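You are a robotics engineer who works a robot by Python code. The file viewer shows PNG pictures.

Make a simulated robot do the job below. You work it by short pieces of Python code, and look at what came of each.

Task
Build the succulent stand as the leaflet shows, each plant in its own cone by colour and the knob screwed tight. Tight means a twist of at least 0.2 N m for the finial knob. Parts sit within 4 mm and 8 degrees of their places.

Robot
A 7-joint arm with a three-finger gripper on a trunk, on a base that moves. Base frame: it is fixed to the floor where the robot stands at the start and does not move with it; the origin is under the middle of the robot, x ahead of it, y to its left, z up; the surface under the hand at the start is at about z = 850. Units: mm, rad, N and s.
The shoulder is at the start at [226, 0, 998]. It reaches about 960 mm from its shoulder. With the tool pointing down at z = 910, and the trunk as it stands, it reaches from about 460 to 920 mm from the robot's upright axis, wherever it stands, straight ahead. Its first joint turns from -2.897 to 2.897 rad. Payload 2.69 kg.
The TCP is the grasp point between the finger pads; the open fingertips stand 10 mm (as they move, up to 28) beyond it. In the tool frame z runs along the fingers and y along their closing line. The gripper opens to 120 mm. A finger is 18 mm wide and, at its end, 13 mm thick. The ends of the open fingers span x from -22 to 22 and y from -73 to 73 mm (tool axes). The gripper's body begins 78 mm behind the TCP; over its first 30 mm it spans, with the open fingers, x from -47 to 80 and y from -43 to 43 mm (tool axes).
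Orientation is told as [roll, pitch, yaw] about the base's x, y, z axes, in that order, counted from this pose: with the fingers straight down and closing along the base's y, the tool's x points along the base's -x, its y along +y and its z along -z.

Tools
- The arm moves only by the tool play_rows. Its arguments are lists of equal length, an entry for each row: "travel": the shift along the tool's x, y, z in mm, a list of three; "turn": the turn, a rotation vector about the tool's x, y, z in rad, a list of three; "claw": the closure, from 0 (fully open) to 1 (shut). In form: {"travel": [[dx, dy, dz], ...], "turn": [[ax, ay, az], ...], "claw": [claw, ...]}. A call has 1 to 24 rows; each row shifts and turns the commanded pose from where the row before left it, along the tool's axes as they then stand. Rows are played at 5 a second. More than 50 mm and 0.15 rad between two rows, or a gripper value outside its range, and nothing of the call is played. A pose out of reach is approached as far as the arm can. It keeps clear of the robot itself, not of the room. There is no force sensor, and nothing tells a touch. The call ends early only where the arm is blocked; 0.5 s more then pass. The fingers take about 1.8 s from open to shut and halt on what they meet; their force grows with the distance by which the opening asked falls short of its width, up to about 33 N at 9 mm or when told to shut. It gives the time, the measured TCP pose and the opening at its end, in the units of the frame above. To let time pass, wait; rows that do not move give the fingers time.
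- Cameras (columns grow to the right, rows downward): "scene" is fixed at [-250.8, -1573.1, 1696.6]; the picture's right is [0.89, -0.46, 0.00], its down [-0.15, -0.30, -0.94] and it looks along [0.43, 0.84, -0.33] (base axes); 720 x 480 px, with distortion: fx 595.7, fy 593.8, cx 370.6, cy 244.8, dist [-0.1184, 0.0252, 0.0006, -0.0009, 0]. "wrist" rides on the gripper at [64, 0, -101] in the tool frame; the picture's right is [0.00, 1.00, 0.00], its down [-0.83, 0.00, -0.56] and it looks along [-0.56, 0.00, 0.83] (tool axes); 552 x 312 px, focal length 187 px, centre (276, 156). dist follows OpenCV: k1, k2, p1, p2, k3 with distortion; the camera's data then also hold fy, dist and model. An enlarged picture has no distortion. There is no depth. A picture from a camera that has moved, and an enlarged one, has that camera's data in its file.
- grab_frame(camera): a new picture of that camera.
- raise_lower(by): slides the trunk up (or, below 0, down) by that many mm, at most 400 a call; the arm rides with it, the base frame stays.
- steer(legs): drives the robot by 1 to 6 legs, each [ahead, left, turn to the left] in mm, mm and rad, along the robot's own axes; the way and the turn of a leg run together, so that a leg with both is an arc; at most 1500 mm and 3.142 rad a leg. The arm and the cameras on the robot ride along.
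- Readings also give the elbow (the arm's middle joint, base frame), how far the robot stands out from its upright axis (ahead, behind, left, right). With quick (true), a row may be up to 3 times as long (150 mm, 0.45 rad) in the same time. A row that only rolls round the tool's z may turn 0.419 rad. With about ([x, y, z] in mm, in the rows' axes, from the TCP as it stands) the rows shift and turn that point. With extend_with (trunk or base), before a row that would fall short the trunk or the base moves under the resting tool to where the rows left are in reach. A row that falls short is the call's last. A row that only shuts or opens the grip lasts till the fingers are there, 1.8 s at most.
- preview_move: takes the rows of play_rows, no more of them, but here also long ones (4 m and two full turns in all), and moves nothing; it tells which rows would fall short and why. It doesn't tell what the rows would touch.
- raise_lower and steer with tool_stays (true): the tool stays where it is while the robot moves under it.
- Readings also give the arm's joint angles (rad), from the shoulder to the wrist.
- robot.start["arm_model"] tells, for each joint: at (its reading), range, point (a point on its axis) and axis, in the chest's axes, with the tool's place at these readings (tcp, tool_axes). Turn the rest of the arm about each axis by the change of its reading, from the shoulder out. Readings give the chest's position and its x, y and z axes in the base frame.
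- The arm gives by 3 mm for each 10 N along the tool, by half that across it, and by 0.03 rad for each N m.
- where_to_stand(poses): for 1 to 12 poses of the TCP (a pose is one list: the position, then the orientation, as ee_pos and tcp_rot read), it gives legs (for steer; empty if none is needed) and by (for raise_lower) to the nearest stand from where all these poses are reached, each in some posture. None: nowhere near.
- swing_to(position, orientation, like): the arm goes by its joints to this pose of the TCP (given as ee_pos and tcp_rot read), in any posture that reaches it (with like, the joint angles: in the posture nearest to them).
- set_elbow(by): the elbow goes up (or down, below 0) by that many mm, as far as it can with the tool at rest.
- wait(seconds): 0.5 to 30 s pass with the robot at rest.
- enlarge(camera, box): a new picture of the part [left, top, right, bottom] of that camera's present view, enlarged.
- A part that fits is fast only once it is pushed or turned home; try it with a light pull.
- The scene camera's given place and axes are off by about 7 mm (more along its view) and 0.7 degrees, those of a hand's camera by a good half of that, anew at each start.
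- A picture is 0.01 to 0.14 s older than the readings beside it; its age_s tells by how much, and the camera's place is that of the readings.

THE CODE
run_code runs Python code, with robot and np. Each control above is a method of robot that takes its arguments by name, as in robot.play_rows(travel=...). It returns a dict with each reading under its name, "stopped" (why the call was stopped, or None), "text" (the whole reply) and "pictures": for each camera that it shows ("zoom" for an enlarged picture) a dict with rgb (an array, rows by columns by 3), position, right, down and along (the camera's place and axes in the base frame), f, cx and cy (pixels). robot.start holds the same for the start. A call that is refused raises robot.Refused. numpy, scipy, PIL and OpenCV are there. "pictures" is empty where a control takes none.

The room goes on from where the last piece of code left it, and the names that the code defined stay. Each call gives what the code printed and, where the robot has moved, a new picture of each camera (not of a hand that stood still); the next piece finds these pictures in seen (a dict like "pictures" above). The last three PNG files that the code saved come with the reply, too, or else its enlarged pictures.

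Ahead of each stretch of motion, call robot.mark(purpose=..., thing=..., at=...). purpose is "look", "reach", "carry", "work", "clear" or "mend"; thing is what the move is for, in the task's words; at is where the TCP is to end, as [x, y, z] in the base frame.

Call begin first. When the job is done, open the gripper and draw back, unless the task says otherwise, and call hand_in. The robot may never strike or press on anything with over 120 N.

Request:
begin()

```text
The code runs in /workdir/runs/start0.
time_s: 0.0
ee_pos: [547.2, -59.5, 1081.4]
tcp_rot: [0.0, 0.0, 0.0]
width: 120.0
joint angles: [1.314, 1.967, -0.888, 1.97, -0.888, 1.965, -2.201]
elbow: [334.3, -302.3, 1156.6]
trunk travel left (down, up): [-575.0, 38.0]
robot x, y, heading: [0.4, -0.6, -0.0]
stands out: [598.0, 306.0, 306.0, 377.0]
chest position: [126.4, 0.4, 998.2]
chest axes: [[1.0, 0.0, 0.0], [0.0, 1.0, 0.0], [0.0, 0.0, 1.0]]
at 0 s; pictures: scene, wrist
```

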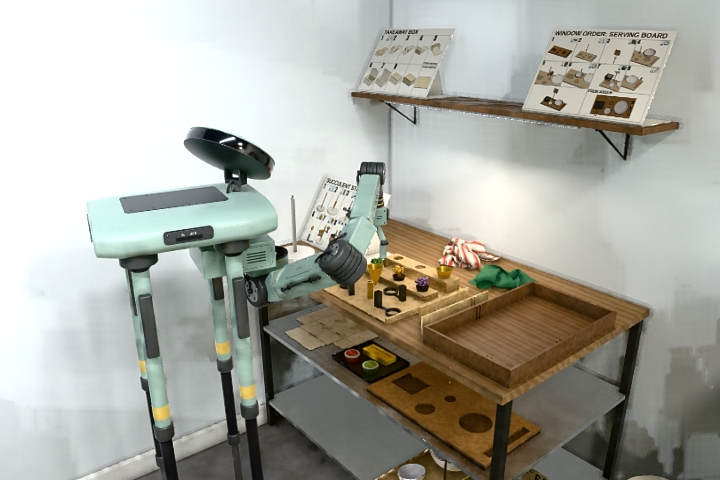

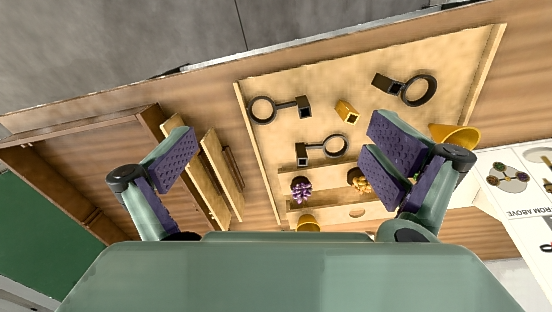

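```python
from PIL import Image
import json
print({k:(v if k!='pictures' else None) for k,v in robot.start.items()})
for k,v in robot.start['pictures'].items():
    print(k,{a:b for a,b in v.items() if a!='rgb'})
def sv(p,n): Image.fromarray(p['rgb']).save(n)
def zoom(cam,box,n):
    r=robot.enlarge(camera=cam,box=box); p=r['pictures']['zoom']; sv(p,n); print(n,p['rgb'].shape); return p
z1=zoom('scene',[270,160,420,260],'z1.png')
z2=zoom('scene',[320,235,470,335],'z2.png')
z3=zoom('wrist',[220,20,490,240],'z3.png')
```

```text
{'stopped': None, 'text': 'time_s: 0.0\nee_pos: [547.2, -59.5, 1081.4]\ntcp_rot: [0.0, 0.0, 0.0]\nwidth: 120.0\njoint angles: [1.314, 1.967, -0.888, 1.97, -0.888, 1.965, -2.201]\nelbow: [334.3, -302.3, 1156.6]\ntrunk travel left (down, up): [-575.0, 38.0]\nrobot x, y, heading: [0.4, -0.6, -0.0]\nstands out: [598.0, 306.0, 306.0, 377.0]\nchest position: [126.4, 0.4, 998.2]\nchest axes: [[1.0, 0.0, 0.0], [0.0, 1.0, 0.0], [0.0, 0.0, 1.0]]', 'time_s': 0.0, 'ee_pos': [547.2, -59.5, 1081.4], 'tcp_rot': [0.0, 0.0, 0.0], 'width': 120.0, 'joint angles': [1.314, 1.967, -0.888, 1.97, -0.888, 1.965, -2.201], 'elbow': [334.3, -302.3, 1156.6], 'trunk travel left (down, up)': [-575.0, 38.0], 'robot x, y, heading': [0.4, -0.6, -0.0], 'stands out': [598.0, 306.0, 306.0, 377.0], 'chest position': [126.4, 0.4, 998.2], 'chest axes': [[1.0, 0.0, 0.0], [0.0, 1.0, 0.0], [0.0, 0.0, 1.0]], 'pictures': None, 'arm_model': {'at': [1.31371, 1.96786, -0.88872, 1.97083, -0.8882, 1.96559, -2.20034], 'range': [[-2.86234, 2.86234], [-1.15192, 2.16421], [-2.56563, 2.56563], [0.03491, 2.56563], [-2.86234, 2.86234], [-2.00713, 2.00713], [-3.00197, 3.00197]], 'point': [[100.0, 0.0, 100.0], [100.0, 0.0, 0.0], [125.3, -96.3, 41.8], [208.7, -305.8, 159.7], [288.4, -242.9, 224.6], [421.3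, -60.2, 318.8], [421.4, -60.2, 248.8]], 'axis': [[0.0, 0.0, -1.0], [-0.9672, -0.2542, 0.0], [0.2344, -0.8919, 0.3866], [-0.686, 0.13, 0.7159], [0.5432, 0.7462, 0.3849], [-0.8084, 0.5887, -0.0004], [0.0005, 0.0001, -1.0]], 'slides': [False, False, False, False, False, False, False], 'tcp': [421.5, -60.2, 83.4], 'tool_axes': [[-1.0, 0.0, -0.0005], [0.0, 1.0, 0.0001], [0.0005, 0.0001, -1.0]]}}
scene {'position': array([ -250.8, -1573.1,  1696.6]), 'right': array([ 0.8898, -0.4563,  0.    ]), 'down': array([-0.1524, -0.2971, -0.9426]), 'along': array([ 0.4301,  0.8388, -0.3339]), 'f': 595.7, 'cx': 370.6, 'cy': 244.8, 'fy': 593.8, 'dist': array([-0.1184,  0.0252,  0.0006, -0.0009,  0.    ]), 'model': 'radial', 'age_s': 0.022}
wrist {'position': array([ 484.5,  -61.6, 1182.5]), 'right': array([-3.2e-03,  1.0e+00,  1.0e-04]), 'down': array([0.8308, 0.0026, 0.5565]), 'along': array([ 0.5565,  0.0019, -0.8308]), 'f': 187.4, 'cx': 276.0, 'cy': 156.0, 'age_s': 0.033}
z1.png (482, 720, 3)
z2.png (482, 720, 3)
z3.png (312, 552, 3)
at 0 s; pictures: z1.png, z2.png, z3.png
```

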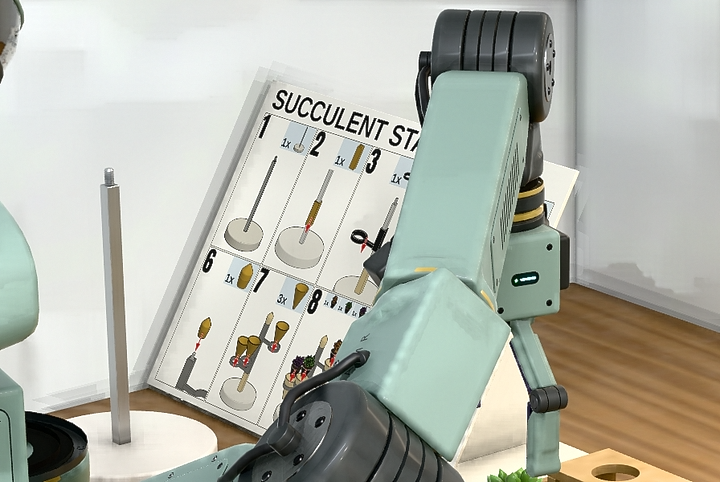

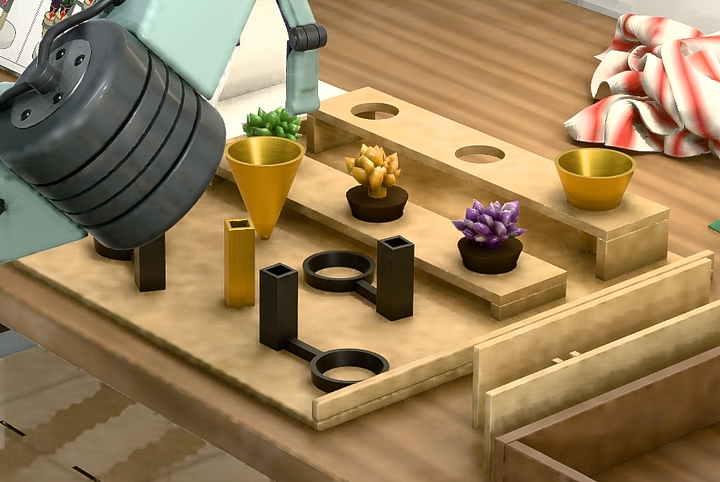

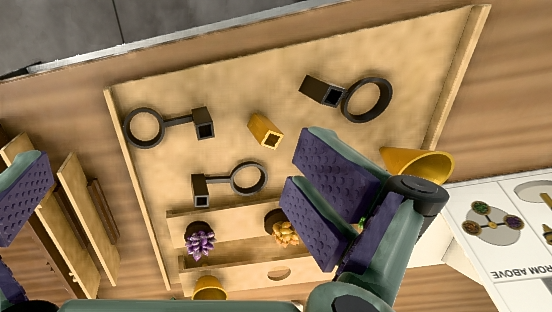

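```python
z1=zoom('scene',[295,170,385,260],'z1.png')
z2=zoom('wrist',[440,130,552,260],'z2.png')
z3=zoom('wrist',[400,100,500,170],'z3.png')
for z in (z1,z2,z3): print({a:b for a,b in z.items() if a!='rgb'})
```

```text
z1.png (482, 720, 3)
z2.png (312, 552, 3)
z3.png (312, 552, 3)
{'position': array([ -250.8, -1573.1,  1696.6]), 'right': array([ 0.8898, -0.4563,  0.    ]), 'down': array([-0.1524, -0.2971, -0.9426]), 'along': array([ 0.4301,  0.8388, -0.3339]), 'f': 3170.7, 'cx': 523.3, 'cy': 400.6, 'age_s': 0.022}
{'position': array([ 484.5,  -61.6, 1182.5]), 'right': array([-3.2e-03,  1.0e+00,  1.0e-04]), 'down': array([0.8308, 0.0026, 0.5565]), 'along': array([ 0.5565,  0.0019, -0.8308]), 'f': 449.8, 'cx': -110.4, 'cy': 62.4, 'age_s': 0.033}
{'position': array([ 484.5,  -61.6, 1182.5]), 'right': array([-3.2e-03,  1.0e+00,  1.0e-04]), 'down': array([0.8308, 0.0026, 0.5565]), 'along': array([ 0.5565,  0.0019, -0.8308]), 'f': 835.3, 'cx': -499.5, 'cy': 249.6, 'age_s': 0.033}
at 0 s; pictures: z1.png, z2.png, z3.png
```

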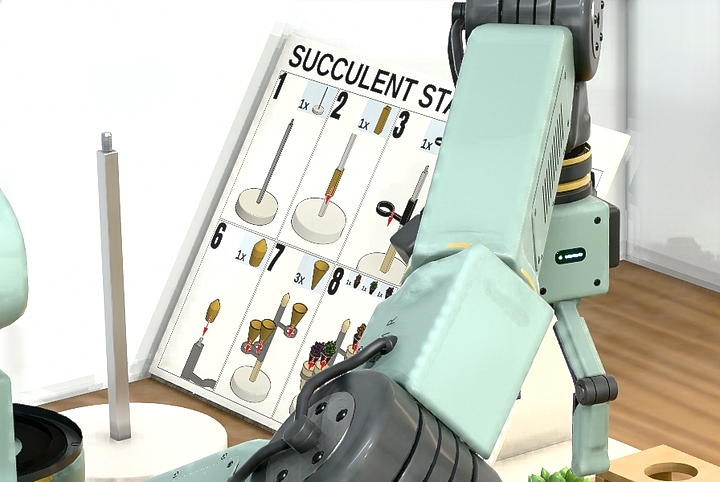

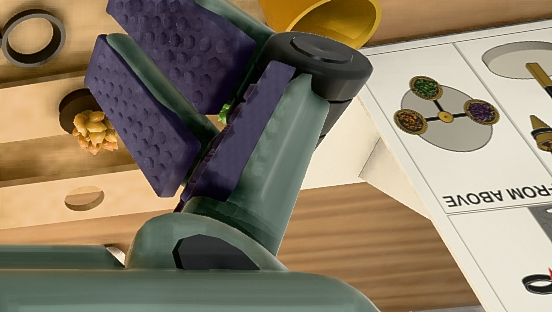

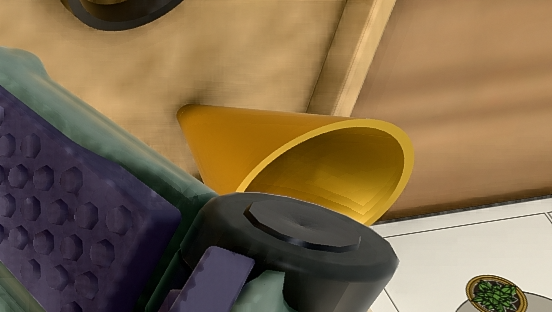

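```python
import cv2
from scipy.spatial.transform import Rotation as Rot
np.set_printoptions(precision=3,suppress=True,linewidth=150)
def ray(p,u,v):
    if 'dist' in p and p.get('dist') is not None:
        K=np.array([[p['f'],0,p['cx']],[0,p.get('fy',p['f']),p['cy']],[0,0,1]])
        x,y=cv2.undistortPoints(np.array([[[u,v]]],float),K,np.array(p['dist'],float))[0,0]
    else: x,y=(u-p['cx'])/p['f'],(v-p['cy'])/p['f']
    d=x*np.array(p['right'])+y*np.array(p['down'])+np.array(p['along'])
    return np.array(p['position'],float),d/np.linalg.norm(d)
def onz(p,u,v,z):
    o,d=ray(p,u,v); return o+d*(z-o[2])/d[2]
def tri(*obs):
    A=np.zeros((3,3));b=np.zeros(3);rs=[ray(*o) for o in obs]
    for o,d in rs:
        M=np.eye(3)-np.outer(d,d);A+=M;b+=M@o
    X=np.linalg.solve(A,b)
    return X,[round(float(np.linalg.norm(np.cross(X-o,d))),1) for o,d in rs]
def proj(p,X):
    X=np.atleast_2d(np.array(X,float))-p['position']
    x,y,z=X@p['right'],X@p['down'],X@p['along']
    return np.stack([p['f']*x/z+p['cx'],p['f']*y/z+p['cy']],1)
S0=zoom('scene',[320,235,470,335],'z2.png')
W0=zoom('wrist',[220,20,490,240],'z3.png')
S0b=zoom('scene',[270,160,420,260],'z1.png')
for n,a,b in [('spacer top',(239,223),(273,139)),('armA top',(278,271),(206,130)),('armB top',(396,242),(201,201)),('ringA',(349,364),(144,127)),('ringB',(339,263),(249,177)),('cone tip',(265,238),(383,151)),('cone mouth',(265,151),(430,168)),('purple',(490,215),(201,243)),('orange',(375,160),(286,233)),('board corner',(317,429),(104,90))]:
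    print(n,tri((S0,*a),(W0,*b)))
for z in (850,860,880): print(z,onz(S0b,122,443,z))
za=zoom('scene',[350,245,410,305],'z1.png')
zb=zoom('wrist',[330,50,450,130],'z2.png')
zc=zoom('wrist',[230,80,370,180],'z3.png')
```

```text
z2.png (482, 720, 3)
z3.png (312, 552, 3)
z1.png (482, 720, 3)
spacer top (array([587.042,  54.584, 919.331]), [5.3, 5.3])
armA top (array([580.427, -15.407, 912.147]), [5.0, 5.0])
armB top (array([670.59 , -14.99 , 916.072]), [3.5, 3.5])
ringA (array([595.128, -84.573, 868.717]), [2.9, 2.9])
ringB (array([663.046,  53.639, 873.557]), [2.1, 2.1])
cone tip (array([679.294, 260.167, 810.102]), [26.7, 26.7])
cone mouth (array([666.01 , 246.666, 893.825]), [32.1, 32.1])
purple (array([745.972,  -9.821, 917.098]), [0.7, 0.7])
orange (array([714.125,  94.96 , 928.629]), [1.3, 1.3])
board corner (array([ 551.598, -129.55 ,  852.632]), [7.5, 7.5])
850 [522.531 617.096 850.   ]
860 [513.397 591.226 860.   ]
880 [495.127 539.485 880.   ]
z1.png (482, 720, 3)
z2.png (312, 552, 3)
z3.png (312, 552, 3)
at 0 s; pictures: z1.png, z2.png, z3.png
```

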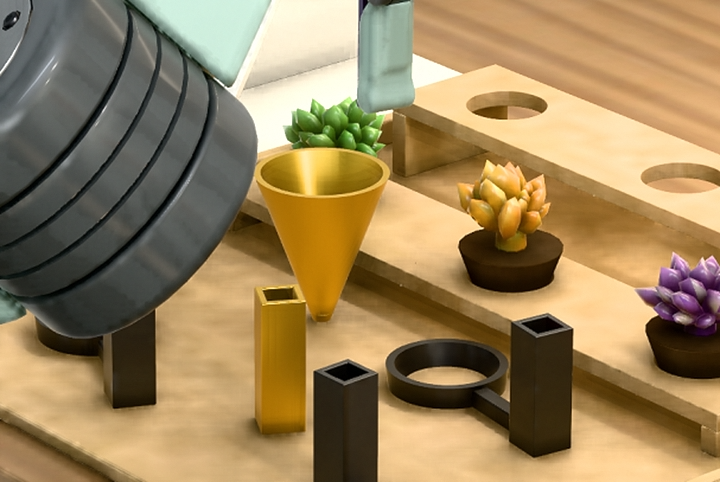

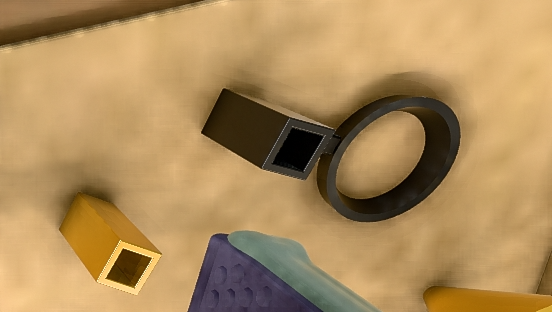

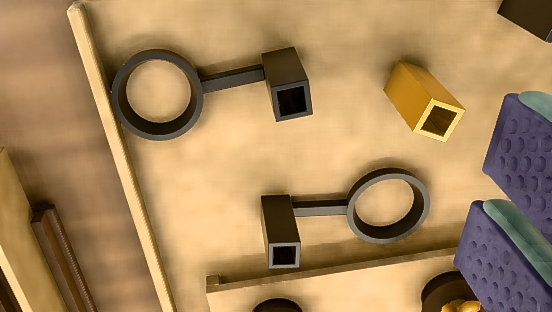

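```python
SC=robot.start['pictures']['scene']; WR=robot.start['pictures']['wrist']
print('edge wrist',[onz(WR,*a,850) for a in [(0,118),(180,68),(400,17),(480,0)]])
print('table corners scene',[onz(SC,*a,850) for a in [(503,393),(649,309),(312,293),(391,221)]])
print('cone scene',onz(S0,265,238,860),'cone wrist',onz(W0,383,151,860))
print('board',[onz(W0,*a,862) for a in [(104,90),(490,5),(437,150)]])
print('leaflet',[onz(S0b,*a,850) for a in [(150,384),(262,432)]])
o,d=ray(S0b,109,168); B=onz(S0b,122,443,875); print(B); t=np.linalg.norm((B-o)[:2])/np.linalg.norm(d[:2]); print('post top',o+t*d)
za=zoom('scene',[240,180,330,280],'z1.png')
zb=zoom('wrist',[330,120,520,250],'z2.png')
zc=zoom('scene',[180,100,540,480],'z3.png')
```

```text
edge wrist [array([ 622.866, -579.982,  850.   ]), array([ 535.648, -217.349,  850.   ]), array([467.963, 115.32 , 850.   ]), array([448.89, 218.06, 850.  ])]
table corners scene [array([ 625.128, -595.491,  850.   ]), array([1372.931, -441.495,  850.   ]), array([429.828, 199.58 , 850.   ]), array([1083.562,  814.521,  850.   ])]
cone scene [648.703 144.325 860.   ] cone wrist [632.996 228.235 860.   ]
board [array([ 556.669, -130.475,  862.   ]), array([475.405, 259.546, 862.   ]), array([630.428, 296.521, 862.   ])]
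leaflet [array([599.932, 752.905, 850.   ]), array([640.772, 587.658, 850.   ])]
[499.695 552.42  875.   ]
post top [ 499.263  552.572 1111.97 ]
z1.png (482, 720, 3)
z2.png (312, 552, 3)
z3.png (482, 720, 3)
at 0 s; pictures: z1.png, z2.png, z3.png
```

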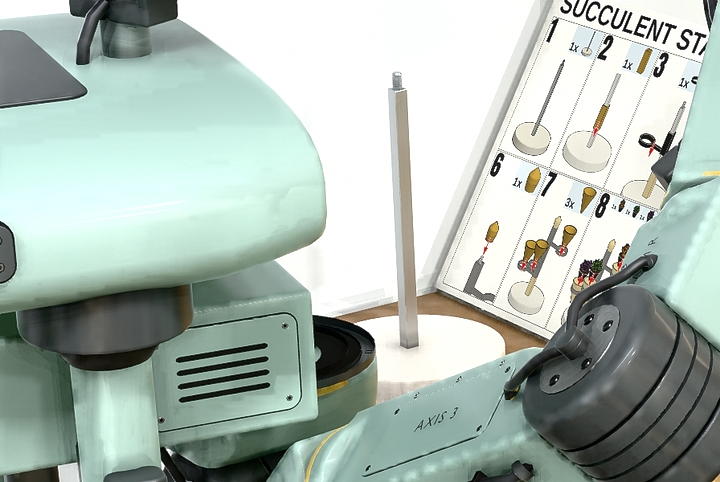

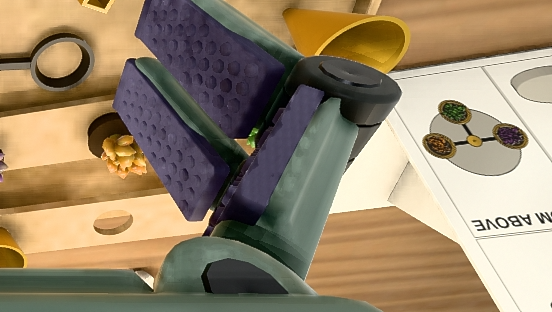

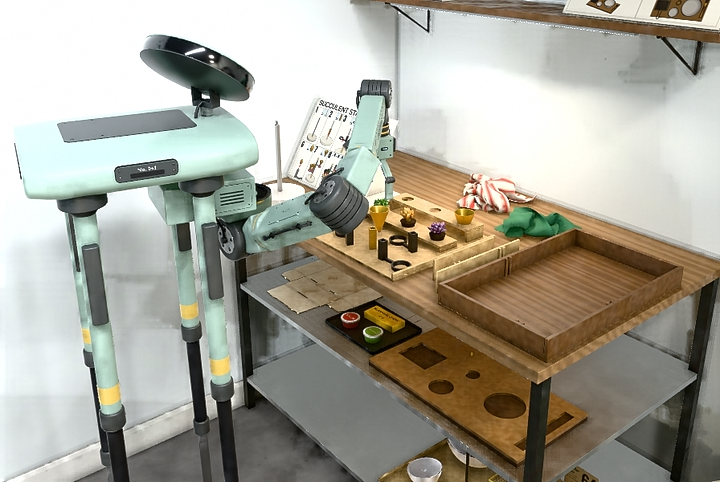

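```python
def plan(p,z,x0,x1,y0,y1,s=3,grid=20):
    # picture: up = +x, left = +y
    H=int((x1-x0)*s);W=int((y1-y0)*s)
    ys=y1-(np.arange(W)+.5)/s; xs=x1-(np.arange(H)+.5)/s
    Y,X=np.meshgrid(ys,xs); P=np.stack([X.ravel(),Y.ravel(),np.full(X.size,z)],1)
    uv=(proj(p,P)-0.5).astype(np.float32).reshape(H,W,2)
    im=cv2.remap(p['rgb'],uv[...,0],uv[...,1],cv2.INTER_CUBIC)
    if grid:
        for x in range(int(np.ceil(x0/grid))*grid,int(x1),grid):
            v=int((x1-x)*s); cv2.line(im,(0,v),(6,v),(255,0,0),1); cv2.putText(im,str(x),(8,v+4),0,0.35,(255,0,0),1)
        for y in range(int(np.ceil(y0/grid))*grid,int(y1),grid):
            u=int((y1-y)*s); cv2.line(im,(u,0),(u,6),(255,0,0),1); cv2.putText(im,str(y),(u-10,18),0,0.35,(255,0,0),1)
    return im
def si(im,n): Image.fromarray(im).save(n)
Wa=zoom('wrist',[235,70,375,180],'t.png')
Wb=zoom('wrist',[360,55,450,120],'t.png')
def both(z):
    a=plan(Wa,z,520,720,-130,100,3);b=plan(Wb,z,520,720,100,240,3)
    return np.hstack([b,a])
si(both(917),'z1.png'); si(both(870),'z2.png')
si(plan(W0,900,450,900,-200,350,2,50),'z3.png')
```

```text
t.png (312, 552, 3)
t.png (312, 552, 3)
at 0 s; pictures: z1.png, z2.png, z3.png
```

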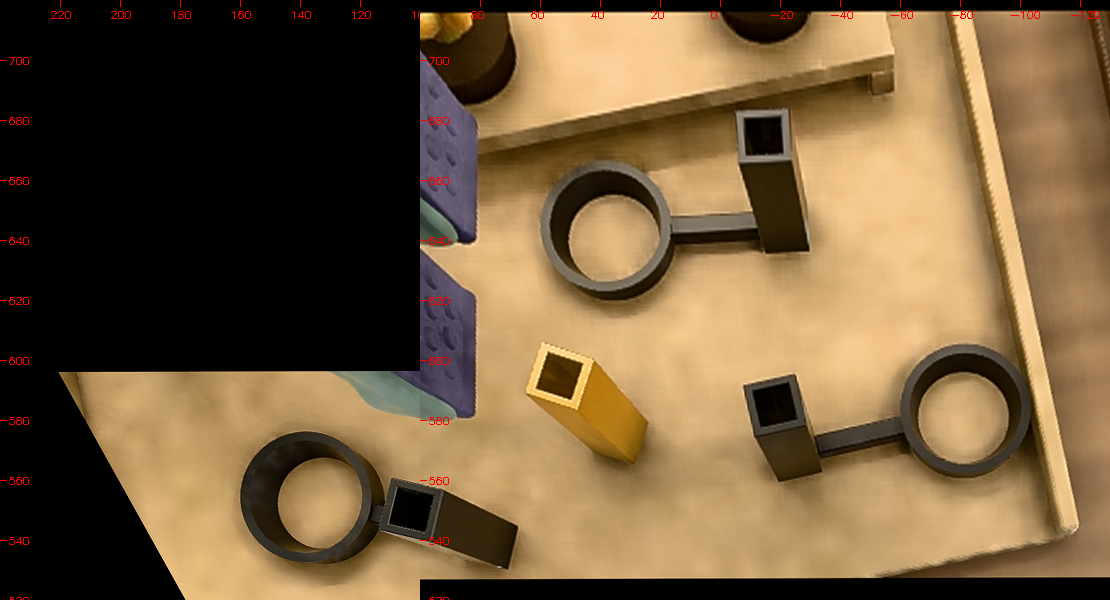

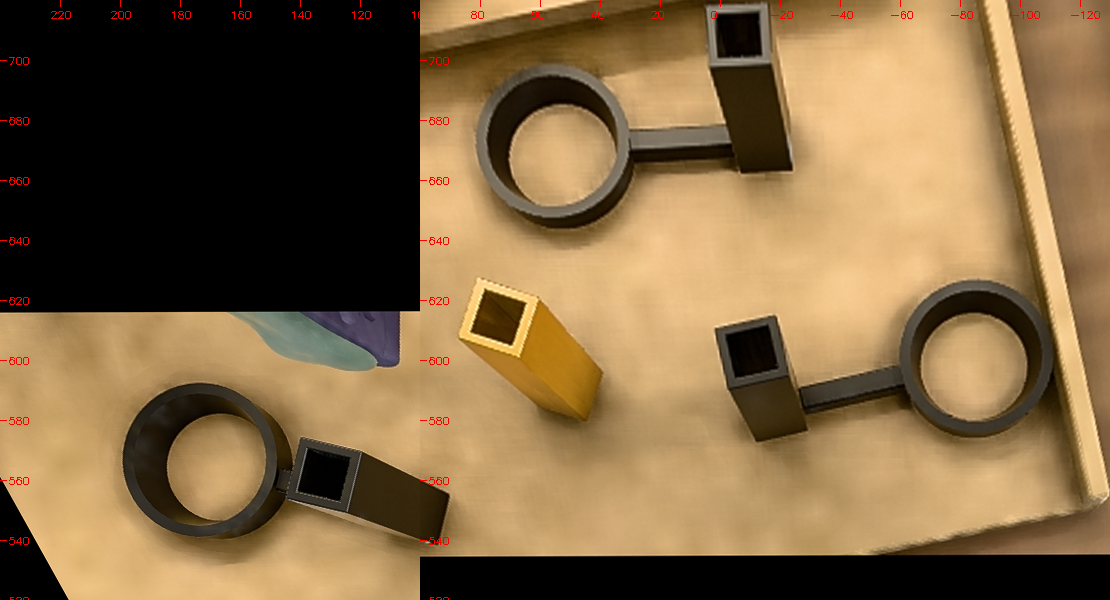

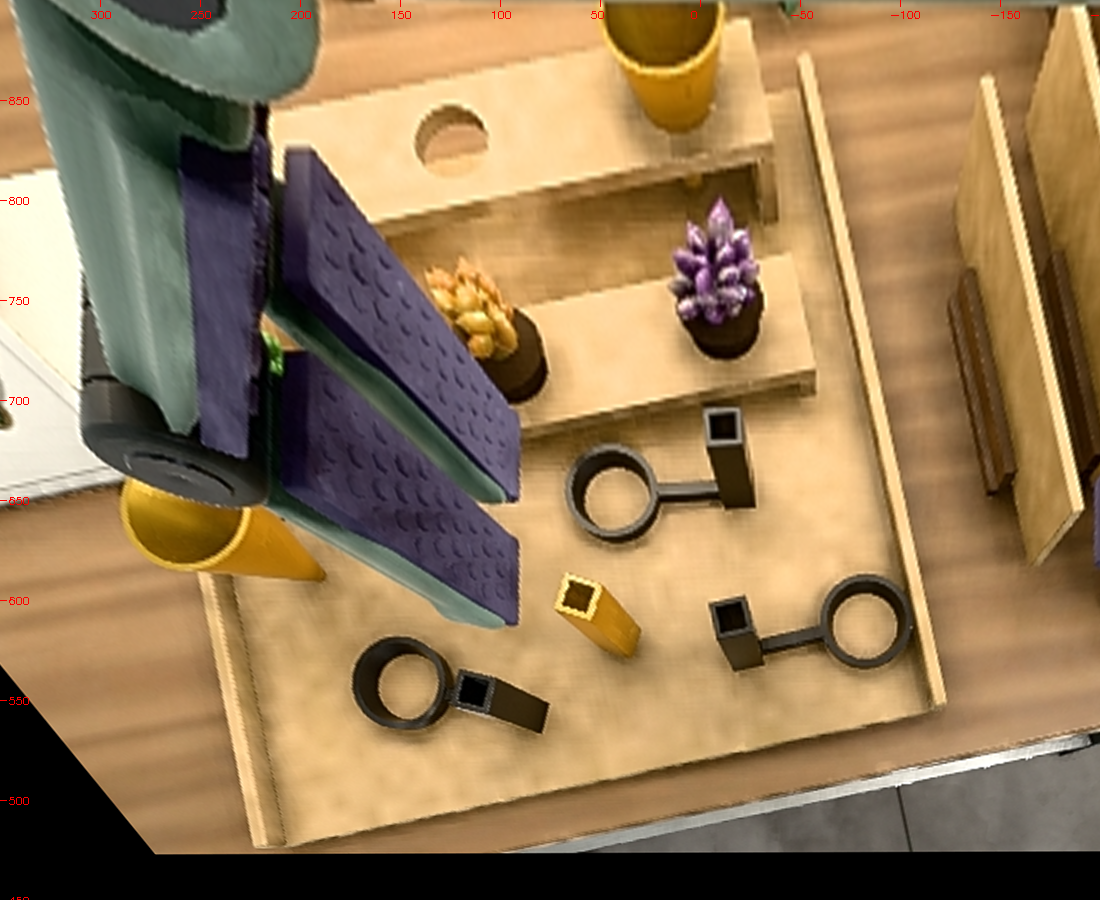

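```python
from scipy.optimize import least_squares
AM=robot.start['arm_model']; Q0=np.array(AM['at']); RG=np.array(AM['range']); PT=np.array(AM['point']); AX=np.array(AM['axis']); AX/=np.linalg.norm(AX,axis=1)[:,None]
RD=np.diag([-1.,1,-1])
def Rz(a): return Rot.from_euler('z',a).as_matrix()
def R_of(rpy): return Rot.from_euler('xyz',rpy).as_matrix()@RD
def rpy_of(R): return Rot.from_matrix(R@RD).as_euler('xyz')
def RT(head,tilt,roll=0):  # degrees; fingers lean toward heading, camera on the low side
    return Rz(np.radians(head))@Rot.from_euler('y',-np.radians(tilt)).as_matrix()@RD@Rz(np.radians(roll))
def fk(q,chest,Rc):
    R=np.eye(3);t=np.zeros(3);pts=[]
    for i in range(7):
        pts.append(R@PT[i]+t)
        Ri=Rot.from_rotvec(AX[i]*(q[i]-Q0[i])).as_matrix(); ti=PT[i]-Ri@PT[i]
        t=R@ti+t;R=R@Ri
    p=R@np.array(AM['tcp'])+t
    return chest+Rc@p,Rc@R@np.array(AM['tool_axes']).T,[chest+Rc@x for x in pts]
def ik(p,R,q0,chest,Rc,w=1.0):
    def f(q):
        a,b,_=fk(q,chest,Rc)
        return np.r_[a-p,300*Rot.from_matrix(b@R.T).as_rotvec(),w*(q-q0)]
    s=least_squares(f,np.clip(q0,RG[:,0]+.03,RG[:,1]-.03),bounds=(RG[:,0]+.02,RG[:,1]-.02))
    return s.x,np.linalg.norm(s.fun[:6]),fk(s.x,chest,Rc)[2][3]
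print(RT(0,50))
poses={'spacer':([594,54,905],RT(-18,48)),'posttop':([500,552,1165],RT(12,48)),'postlow':([500,552,920],RT(12,48)),'armA':([585,-17,905],RT(12,48)),'armB90':([675,-14,905],RT(92,48)),'armC78':([551,103,905],RT(78,48)),'knob':([500,552,1140],RT(12,0)),'farcone':([835,15,930],RT(0,40)),'farcone0':([835,15,930],RT(0,0))}
for bx,by,h in [(0,0,0),(-130,260,12),(-80,200,12),(-100,250,0)]:
    Rc=Rz(np.radians(h)); ch=np.array([bx,by,0])+Rc@np.array([126,0,1020.])
    print(bx,by,h)
    for n,(p,R) in poses.items():
        q,e,el=ik(np.array(p,float),R,Q0,ch,Rc); print('  ',n,q,round(e,1),el.round())
print(robot.where_to_stand(poses=[list(map(float,list(p)+list(rpy_of(R)))) for p,R in poses.values()])['text'])
za=zoom('scene',[280,190,310,260],'z1.png')
```

```text
[[-0.643  0.     0.766]
 [ 0.     1.     0.   ]
 [-0.766  0.    -0.643]]
0 0 0
   spacer [ 0.839  2.144 -1.517  2.546 -1.876  1.559 -1.003] 37.2 [ 454. -201. 1217.]
   posttop [-0.581  2.144 -1.427  1.348 -1.898  1.92  -1.582] 0.0 [ 457.  194. 1220.]
   postlow [-0.52   1.8   -1.627  1.697 -2.125  1.821 -1.218] 0.0 [ 513.  205. 1100.]
   armA [ 1.648  1.932 -1.39   2.546 -1.756  0.805 -2.221] 64.3 [ 235. -336. 1153.]
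   armB90 [ 0.796  0.94  -0.565  2.242 -1.351  1.987 -2.982] 204.0 [ 455. -207.  832.]
   armC78 [ 0.733  0.754 -0.604  2.546 -1.526  1.987 -2.982] 65.6 [ 438. -164.  777.]
   knob [-0.763  2.144 -1.649  0.599 -1.165  1.987 -1.924] 2.9 [ 421.  235. 1213.]
   farcone [ 0.943  1.68  -1.409  1.935 -2.008  1.313 -2.087] 0.0 [ 464. -269. 1065.]
   farcone0 [ 0.612  1.769 -1.444  1.244 -1.421  1.752 -2.483] 0.0 [ 534. -174. 1095.]
-130 260 12
   spacer [ 1.816  1.456 -1.388  2.188 -2.211  1.249 -2.219] 0.0 [113. -52. 985.]
   posttop [ 0.811  2.144 -0.966  2.037 -1.615  1.632 -1.764] 0.0 [ 348.  166. 1232.]
   postlow [ 0.716  1.725 -1.435  2.416 -2.199  1.654 -1.46 ] 0.0 [ 418.  165. 1080.]
   armA [ 1.99   1.749 -1.587  1.984 -1.571  0.647 -2.982] 38.6 [  52.  -47. 1083.]
   armB90 [ 1.229  1.045 -0.463  1.762 -1.33   1.987 -2.982] 398.8 [276.  36. 867.]
   armC78 [ 1.318  0.978 -0.552  2.12  -1.342  1.987 -2.982] 254.7 [248.  33. 844.]
   knob [ 0.532  2.144 -1.225  1.408 -1.017  1.949 -2.055] 0.0 [ 382.  245. 1225.]
   farcone [ 1.199  1.712 -1.547  1.079 -1.571  0.953 -2.982] 14.2 [ 316.   29. 1072.]
   farcone0 [ 0.914  1.756 -1.539  0.717 -1.571  1.57  -2.982] 101.3 [ 383.  105. 1087.]
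-80 200 12
   spacer [ 1.846  1.454 -1.382  2.417 -2.244  1.374 -2.058] 0.0 [ 152. -113.  985.]
   posttop [ 0.542  2.144 -0.993  2.008 -1.655  1.803 -1.615] 0.0 [ 427.  179. 1231.]
   postlow [ 0.465  1.789 -1.468  2.381 -2.139  1.765 -1.269] 0.0 [ 489.  192. 1101.]
   armA [ 2.112  1.689 -1.514  2.176 -1.571  0.72  -2.982] 14.1 [  58. -102. 1065.]
   armB90 [ 1.24   1.016 -0.497  1.908 -1.274  1.987 -2.982] 351.9 [321. -21. 857.]
   armC78 [ 1.313  0.936 -0.555  2.264 -1.289  1.987 -2.982] 208.0 [296. -19. 831.]
   knob [ 0.383  2.144 -1.213  1.429 -1.009  1.947 -1.879] 0.0 [ 438.  229. 1226.]
   farcone [ 1.307  1.617 -1.389  1.396 -1.775  1.092 -2.804] 0.0 [ 336.  -57. 1043.]
   farcone0 [ 0.908  1.744 -1.463  0.776 -1.571  1.698 -2.982] 48.6 [ 435.   46. 1086.]
-100 250 0
   spacer [ 1.607  1.477 -1.395  2.371 -2.244  1.348 -2.053] 0.0 [ 148. -110.  993.]
   posttop [ 0.359  2.144 -1.008  1.992 -1.663  1.769 -1.648] 0.0 [ 410.  175. 1231.]
   postlow [ 0.286  1.784 -1.472  2.361 -2.155  1.732 -1.309] 0.0 [ 473.  184. 1100.]
   armA [ 1.861  1.694 -1.522  2.135 -1.571  0.715 -2.982] 14.0 [  58. -102. 1066.]
   armB90 [ 1.015  1.023 -0.495  1.88  -1.298  1.987 -2.982] 358.5 [311. -16. 859.]
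   armC78 [ 1.087  0.945 -0.559  2.234 -1.316  1.987 -2.982] 214.2 [287. -15. 833.]
   knob [ 0.172  2.144 -1.233  1.392 -1.022  1.95  -1.924] 0.0 [ 423.  232. 1225.]
   farcone [ 1.057  1.629 -1.404  1.321 -1.752  1.075 -2.838] 0.0 [ 333.  -46. 1047.]
   farcone0 [ 0.678  1.747 -1.48   0.744 -1.571  1.672 -2.982] 58.6 [ 424.   56. 1086.]
legs: None
by: None
z1.png (482, 720, 3)
at 0 s; pictures: scene, wrist, z1.png
```

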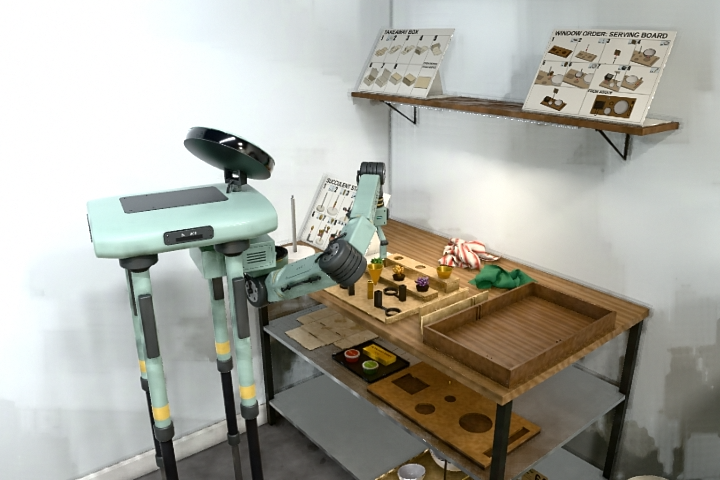

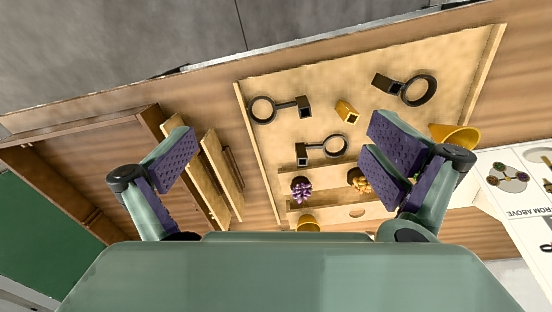

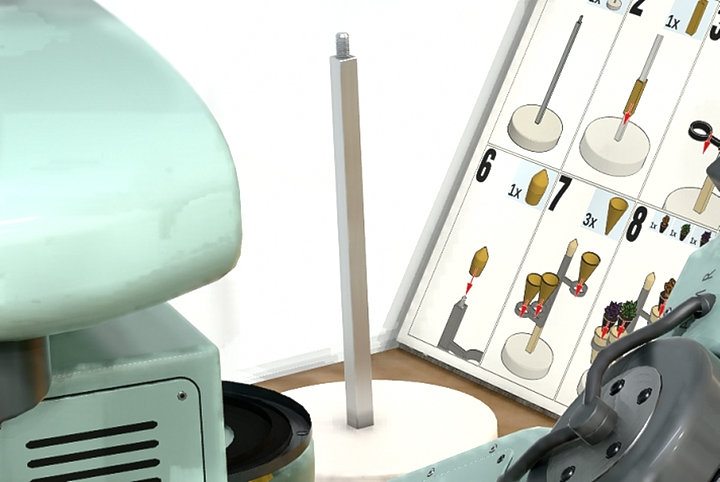

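```python
robot.mark(purpose='reach',thing='succulent stand parts and post (working stand)',at=[457,270,1081])
r=robot.steer(legs=[[-67,223,0.21]])
print(r['text'])
```

```text
time_s: 2.5
ee_pos: [457.7, 267.6, 1080.8]
tcp_rot: [-0.001, 0.0, 0.214]
width: 120.0
joint angles: [1.314, 1.967, -0.888, 1.97, -0.888, 1.965, -2.201]
elbow: [302.4, -18.9, 1158.4]
trunk travel left (down, up): [-575.0, 38.0]
robot x, y, heading: [-89.0, 207.2, 0.214]
stands out: [598.0, 306.0, 306.0, 377.0]
chest position: [33.4, 236.1, 997.5]
chest axes: [[0.977, 0.2134, 0.0], [-0.2134, 0.977, -0.0002], [0.0, 0.0002, 1.0]]
at 3 s; pictures: scene, wrist
```

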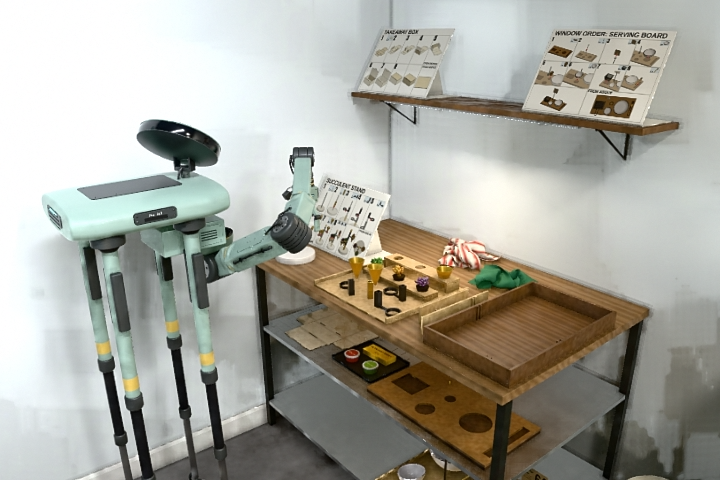

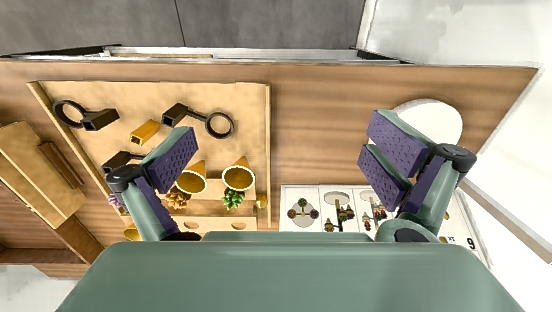

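```python
WR1=seen['wrist']
L1=zoom('scene',[300,175,400,260],'z1.png')
L2=zoom('wrist',[275,178,395,240],'z2.png')
S1=zoom('scene',[310,240,430,320],'z3.png')
```

```text
z1.png (482, 720, 3)
z2.png (312, 552, 3)
z3.png (482, 720, 3)
at 3 s; pictures: z1.png, z2.png, z3.png
```

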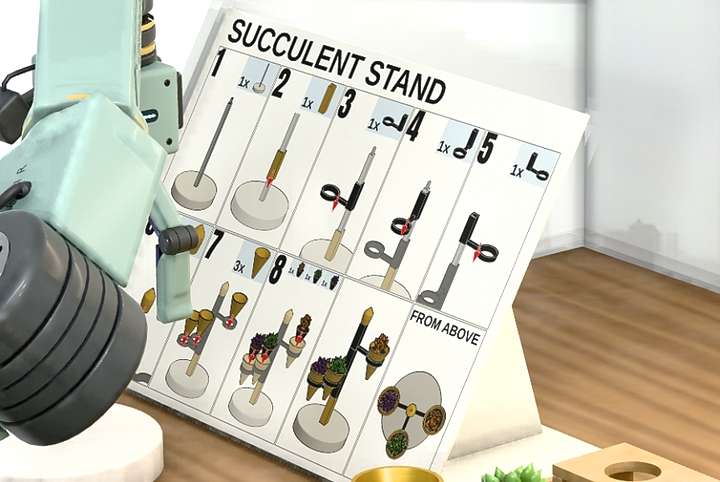

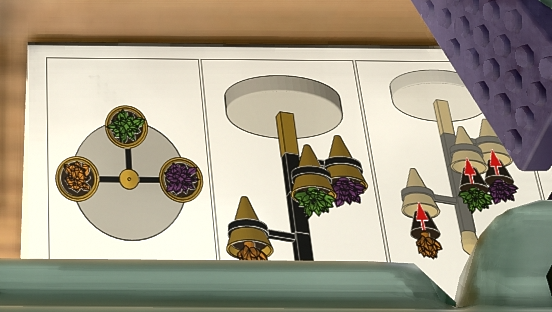

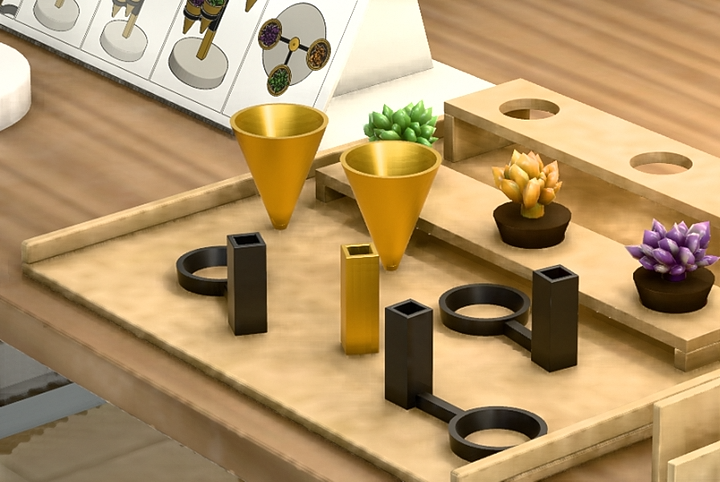

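```python
La=robot.enlarge(camera='scene',box=[305,180,395,258])['pictures']['zoom']
def tr(pa,pb,uv):
    o,d=ray(pa,*uv); return proj(pb,o+d*1000)[0]
src=np.float32([tr(L1,La,a) for a in [(222,46),(578,157),(433,500),(125,388)]])
M=cv2.getPerspectiveTransform(src,np.float32([[30,30],[1370,30],[1370,900],[30,900]]))
si(cv2.warpPerspective(La['rgb'],M,(1400,940),flags=cv2.INTER_CUBIC),'z1.png')
W1=zoom('wrist',[150,95,290,240],'z2.png')
W1b=zoom('wrist',[360,85,490,190],'z3.png')
```

```text
z2.png (312, 552, 3)
z3.png (312, 552, 3)
at 3 s; pictures: z1.png, z2.png, z3.png
```

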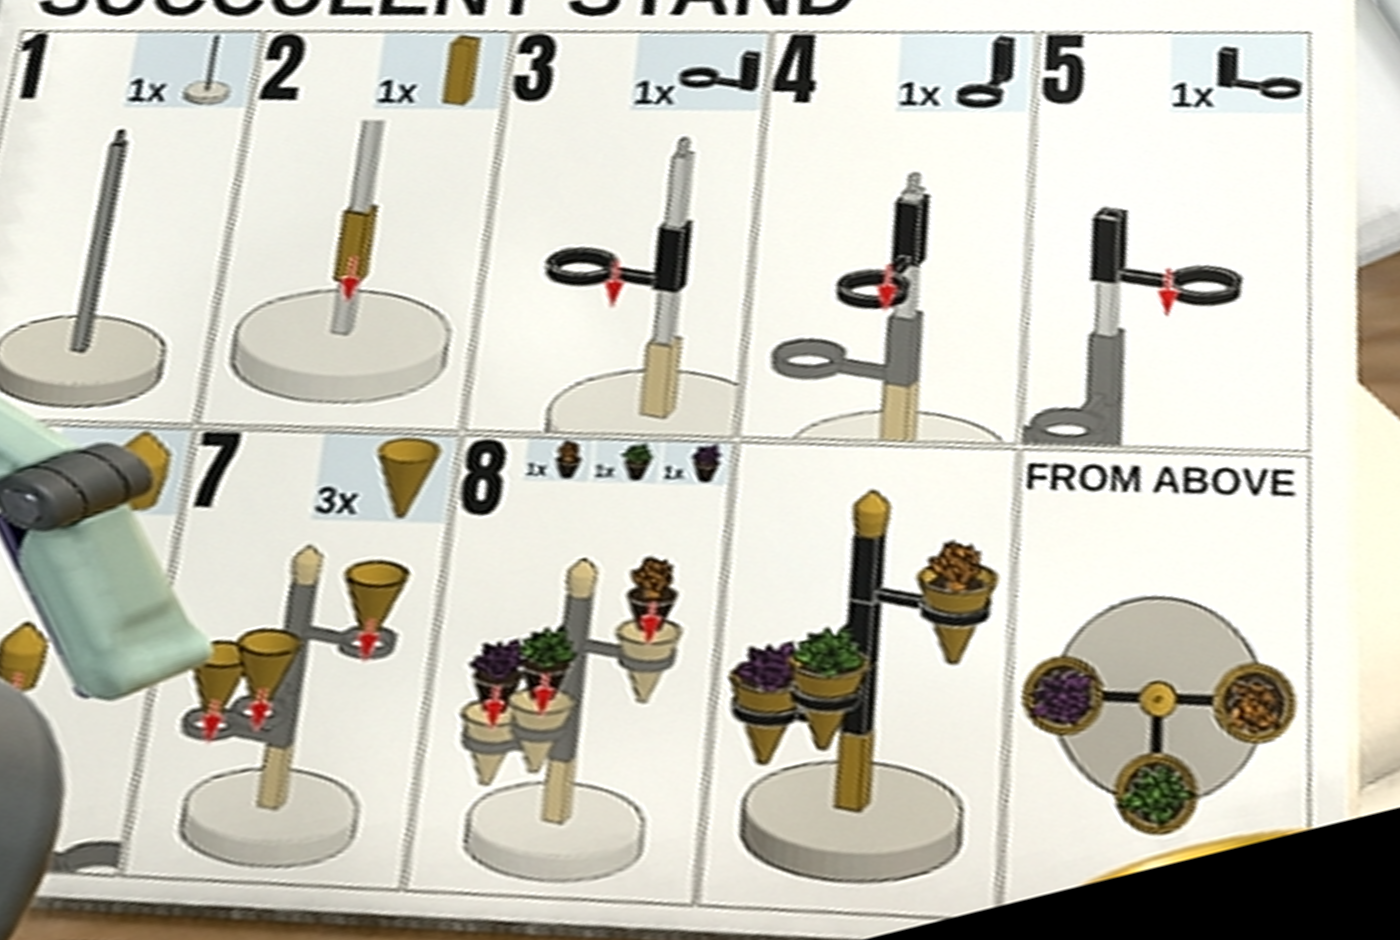

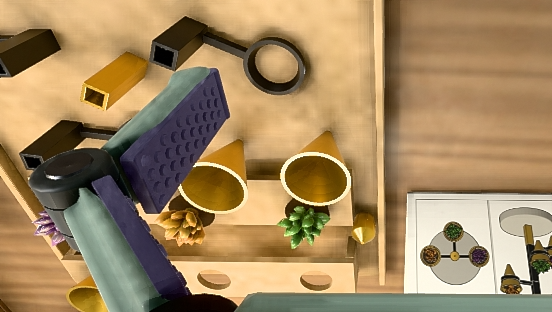

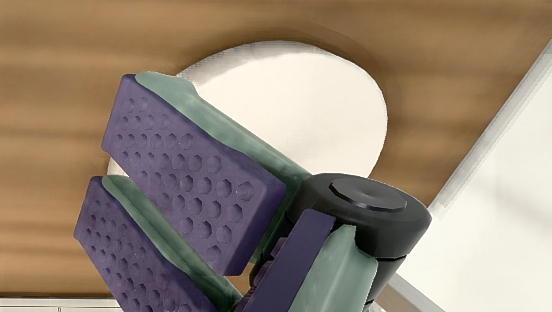

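```python
G=zoom('scene',[275,160,335,245],'z1.png')
W1k=zoom('wrist',[205,150,297,230],'z2.png')
W1s=zoom('wrist',[75,95,240,160],'z3.png')
W1c=robot.enlarge(camera='wrist',box=[160,150,260,215])['pictures']['zoom']
S1a=robot.enlarge(camera='scene',box=[335,240,455,320])['pictures']['zoom']
```

```text
z1.png (482, 720, 3)
z2.png (312, 552, 3)
z3.png (312, 552, 3)
at 3 s; pictures: z1.png, z2.png, z3.png
```

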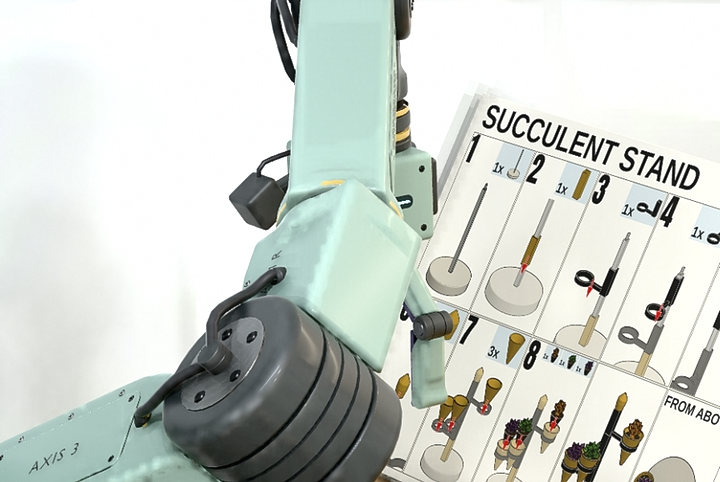

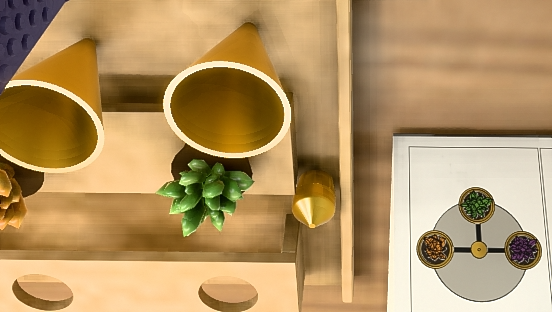

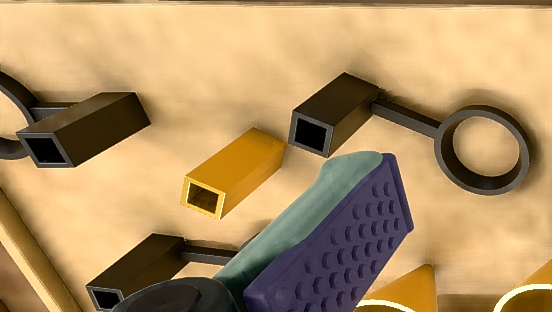

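```python
def mk(base,box):
    s=min(552/(box[2]-box[0]),312/(box[3]-box[1])); p=dict(base); p['f']=base['f']*s
    p['cx']=276+(276-(box[0]+box[2])/2)*s; p['cy']=156+(156-(box[1]+box[3])/2)*s; return p
print(mk(WR1,[75,95,240,160])['cx'],W1s['cx'],mk(WR1,[75,95,240,160])['cy'],W1s['cy'])
Zc=mk(WR,[230,80,370,180]); Zb=mk(WR,[330,50,450,130]); Z3=mk(WR,[400,100,500,170])
CAL={'w':np.zeros(6),'s':np.zeros(6)}
def kind(p): return 's' if p['position'][1]<-1000 else 'w'
def cor(p,c=None):
    c=CAL[kind(p)] if c is None else c
    A=np.stack([p['right'],p['down'],p['along']],1); u,_,vt=np.linalg.svd(A); A=u@vt
    B=A@Rot.from_rotvec(c[3:]).as_matrix(); q=dict(p)
    q['position']=np.array(p['position'])+A@c[:3]; q['right'],q['down'],q['along']=B.T; return q
OBS={'sp':[(Zc,439.5,119.7),(W1s,202,197.5),(S1,360,249)],
'A':[(Zc,292.2,100.8),(W1s,45.5,152),(S1,409,308)],
'B':[(Zc,283.8,254.8),(S1,555,273)],
'C':[(Zb,299,149),(W1s,310.5,134),(S1,246,239)],
'ringA':[(Zc,157.5,94.5),(S1,498,429)],
'ringB':[(Zc,388.5,206),(S1,484,301)],
'ringC':[(Zb,394,158),(W1s,484,150)],
'coneL':[(W1k,227.5,109.5),(S1,279,121)],
'coneM':[(W1k,36,126),(S1,391,159)],
'holeL':[(W1k,228.5,293),(S1,529.5,108.5)],
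'holeM':[(W1k,42,292),(S1,661.5,162),(W0,279,274)],
'leafBR':[(W1k,393,134),(WR,473,151)],
}
def BA(OBS,show=True):
    names=list(OBS); X0=np.array([tri(*[(cor(o[0]),)+tuple(o[1:3]) for o in OBS[n]])[0] for n in names])
    def f(x):
        cw,cs=x[:6],x[6:12]; X=x[12:].reshape(-1,3); r=[cw[:3]/2.5,cw[3:]/.004,cs[:3]/np.array([5,5,10]),cs[3:]/.008]
        for n,P in zip(names,X):
            for o in OBS[n]:
                q=cor(o[0],cw if kind(o[0])=='w' else cs); d=np.linalg.norm(P-q['position'])
                sig=np.hypot(1.0,(o[3] if len(o)>3 else 0.5)*q['f']/d)
                r.append((proj(q,P)[0]-o[1:3])/sig)
        return np.concatenate(r)
    s=least_squares(f,np.r_[CAL['w'],CAL['s'],X0.ravel()],x_scale=np.r_[[1,1,1,.002,.002,.002]*2,np.ones(X0.size)])
    CAL['w'],CAL['s']=s.x[:6],s.x[6:12]; X=dict(zip(names,s.x[12:].reshape(-1,3)))
    if show:
        print('w',CAL['w'][:3],np.degrees(CAL['w'][3:]),'s',CAL['s'][:3],np.degrees(CAL['s'][3:]))
        for n in names: print(n,X[n].round(1),[round(float(np.linalg.norm(proj(cor(o[0]),X[n])[0]-o[1:3])*np.linalg.norm(X[n]-o[0]['position'])/o[0]['f']),1) for o in OBS[n]])
    return X
del OBS['leafBR']
X=BA(OBS)
for z in (850,855,860,865): print(z,onz(cor(W1s),253,128,z),onz(cor(Zc),401,60,z),onz(cor(W1k),250,26,z))
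print('post',[onz(cor(S0b),122,440,z) for z in (865,870,875,880)])
```

```text
672.4363636363637 672.4 251.34545454545454 251.3
w [-2.334 -0.705  0.206] [-0.311 -0.09  -0.484] s [ 4.232 -2.874  4.479] [-0.3    0.293  0.024]
sp [597.4  53.7 908.5] [0.1, 0.1, 0.0]
A [590.3 -19.3 903.8] [0.2, 0.9, 1.0]
B [683.6 -15.2 903.9] [0.6, 0.6]
C [552.6 107.2 903.2] [0.4, 0.4, 0.2]
ringA [605.1 -89.9 858.3] [0.3, 0.3]
ringB [678.1  56.4 858.8] [0.8, 0.7]
ringC [567.4 178.3 856.3] [0.6, 0.8]
coneL [634.5 232.2 916.4] [0.3, 0.3]
coneM [664.3 143.4 918.2] [0.0, 0.0]
holeL [818.9 248.7 886.1] [0.4, 0.4]
holeM [843.5 130.6 887.8] [0.3, 0.1, 1.3]
850 [585.9    48.282 850.   ] [585.996  48.563 850.   ] [631.011 232.76  850.   ]
855 [583.021  51.33  855.   ] [584.46   46.868 855.   ] [627.453 233.029 855.   ]
860 [580.143  54.379 860.   ] [582.924  45.174 860.   ] [623.894 233.298 860.   ]
865 [577.264  57.428 865.   ] [581.388  43.479 865.   ] [620.336 233.567 865.   ]
post [array([517.102, 551.49 , 865.   ]), array([512.529, 538.751, 870.   ]), array([507.955, 526.011, 875.   ]), array([503.382, 513.272, 880.   ])]
at 3 s; pictures: none, as the robot has not moved
```

```python
def quad(p,pts,z):
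    P=np.array([onz(cor(p),u,v,z) for u,v in pts]); e=np.roll(P,-1,0)-P
    a=np.angle(np.sum(np.exp(4j*np.arctan2(e[:,1],e[:,0]))))/4
    return P.mean(0).round(1),np.linalg.norm(e,axis=1).round(1),round(np.degrees(a),1)
print('sp',quad(Zc,[(432,98),(465,111),(446,141),(414,129)],908.5),quad(W1s,[(184,176),(223,190),(219,219),(181,205)],908.5))
print('C',quad(Zb,[(293,119),(333,129),(305,179),(264,168)],903.5),quad(W1s,[(293,111),(332,121),(328,157),(289,147)],903.5))
for n in 'ABC':
    d=X['ring'+n]-X[n]; print(n,np.degrees(np.arctan2(d[1],d[0])),np.linalg.norm(d[:2]))
from scipy.interpolate import PchipInterpolator, CubicSpline
ST={'r':r,'claw':0.0}
def pose(r=None):
    r=r or ST['r']; return np.array(r['ee_pos'],float),R_of(r['tcp_rot'])
ST['p'],ST['R']=pose()
def path(wps,step=45,astep=0.13,ease=True,nmin=1):
    """wps: list of (p,R,claw). smooth curve from the commanded pose through them -> list of (p,R,claw)"""
    P=[ST['p']]+[np.array(w[0],float) for w in wps]; Rs=[ST['R']]+[w[1] for w in wps]; C=[ST['claw']]+[w[2] for w in wps]
    V=[Rot.from_matrix(R@Rs[0].T).as_rotvec() for R in Rs]
    L=[0]
    for i in range(1,len(P)): L.append(L[-1]+max(np.linalg.norm(P[i]-P[i-1])/step,Rot.from_matrix(Rs[i]@Rs[i-1].T).magnitude()/astep,1e-3))
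    f=PchipInterpolator(L,np.c_[np.array(P),np.array(V),C]); s=np.linspace(0,L[-1],600); Y=f(s)
    dl=np.maximum(np.linalg.norm(np.diff(Y[:,:3],axis=0),axis=1)/step,np.linalg.norm(np.diff(Y[:,3:6],axis=0),axis=1)/astep)+1e-9
    cl=np.r_[0,np.cumsum(dl)]; T=cl[-1]
    n=max(nmin,int(np.ceil(T+(1.6 if ease and T>1.5 else 0))))
    w=np.ones(n)
    if ease and n>=4: w[0]=.55; w[-1]=.3; w[-2]=.6
    u=np.cumsum(w)/w.sum()*T; Y=f(np.interp(u,cl,s))
    return [(y[:3],Rot.from_rotvec(y[3:6]).as_matrix()@Rs[0],float(np.clip(y[6],0,1))) for y in Y]
def rows(ps,p=None,R=None):
    p=ST['p'] if p is None else p; R=ST['R'] if R is None else R; tr=[];tu=[];cl=[]
    for q,S,c in ps:
        tr.append([float(x) for x in R.T@(q-p)]); tu.append([float(x) for x in Rot.from_matrix(R.T@S).as_rotvec()]); cl.append(float(c)); p,R=q,S
    return dict(travel=tr,turn=tu,claw=cl)
def brief(r):
    p,R=pose(r); print('t',r['time_s'],'pos',p,'err',(p-ST['p']).round(1),'rot err',np.degrees(Rot.from_matrix(R@ST['R'].T).as_rotvec()).round(2),'w',r['width'],'stop',r['stopped'],'\n q',r['joint angles'],'elbow',r['elbow'],'chest z',r['chest position'][2])
def play(ps,**k):
    for i in range(0,len(ps),24):
        c=ps[i:i+24]; r=robot.play_rows(**rows(c),**k); ST['r']=r; ST['p'],ST['R'],ST['claw']=c[-1]
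        if r['stopped']:
            print(r['text']); brief(r); ST['p'],ST['R']=pose(r); return r
    brief(r); return r
def prev(ps):
    if len(ps)>24: ps=[ps[int(round(i))] for i in np.linspace(0,len(ps)-1,24)]
    print(len(ps),robot.preview_move(**rows(ps))['text'])
def cw(w): return 1-w/120
TH=42
def tcp_for(G,R,back=10): return np.array(G,float)-back*R[:,2]
Rsp=RT(-19,TH); Psp=tcp_for([597.4,53.7,896],Rsp); print(Psp)
pre=Psp-45*Rsp[:,2]+np.array([0,0,15])
ps=path([((ST['p']+pre)/2+np.array([0,0,25]),Rot.from_rotvec(.55*Rot.from_matrix(Rsp@ST['R'].T).as_rotvec()).as_matrix()@ST['R'],cw(70)),(pre,Rsp,cw(46))])
prev(ps)
prev(ps+[(Psp,Rsp,.6),(Psp+[0,0,150],Rsp,.6),(np.array([500,400,1160.]),RT(5,TH),.6),(np.array([510,550,1170.]),RT(12,TH),.6),(np.array([510,550,915.]),RT(12,TH),.6)])
```

```text
sp (array([597.6,  53.6, 908.5]), array([18.8, 17. , 18.7, 17.1]), np.float64(-19.1)) (array([597.5,  53.6, 908.5]), array([17.8, 19. , 17.9, 18.5]), np.float64(-14.2))
C (array([552.9, 107.1, 903.5]), array([16. , 18.4, 17.2, 18. ]), np.float64(-12.5)) (array([552.3, 107.4, 903.5]), array([17.5, 20.1, 18.1, 20. ]), np.float64(-6.9))
A -78.15607057826945 72.15172927468542
B 94.37433288278685 71.77928555907829
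C 78.28359394585804 72.6267688135794
[591.073  55.878 903.431]
9 every row is in reach
14 every row is in reach
at 3 s; pictures: scene, wrist
```

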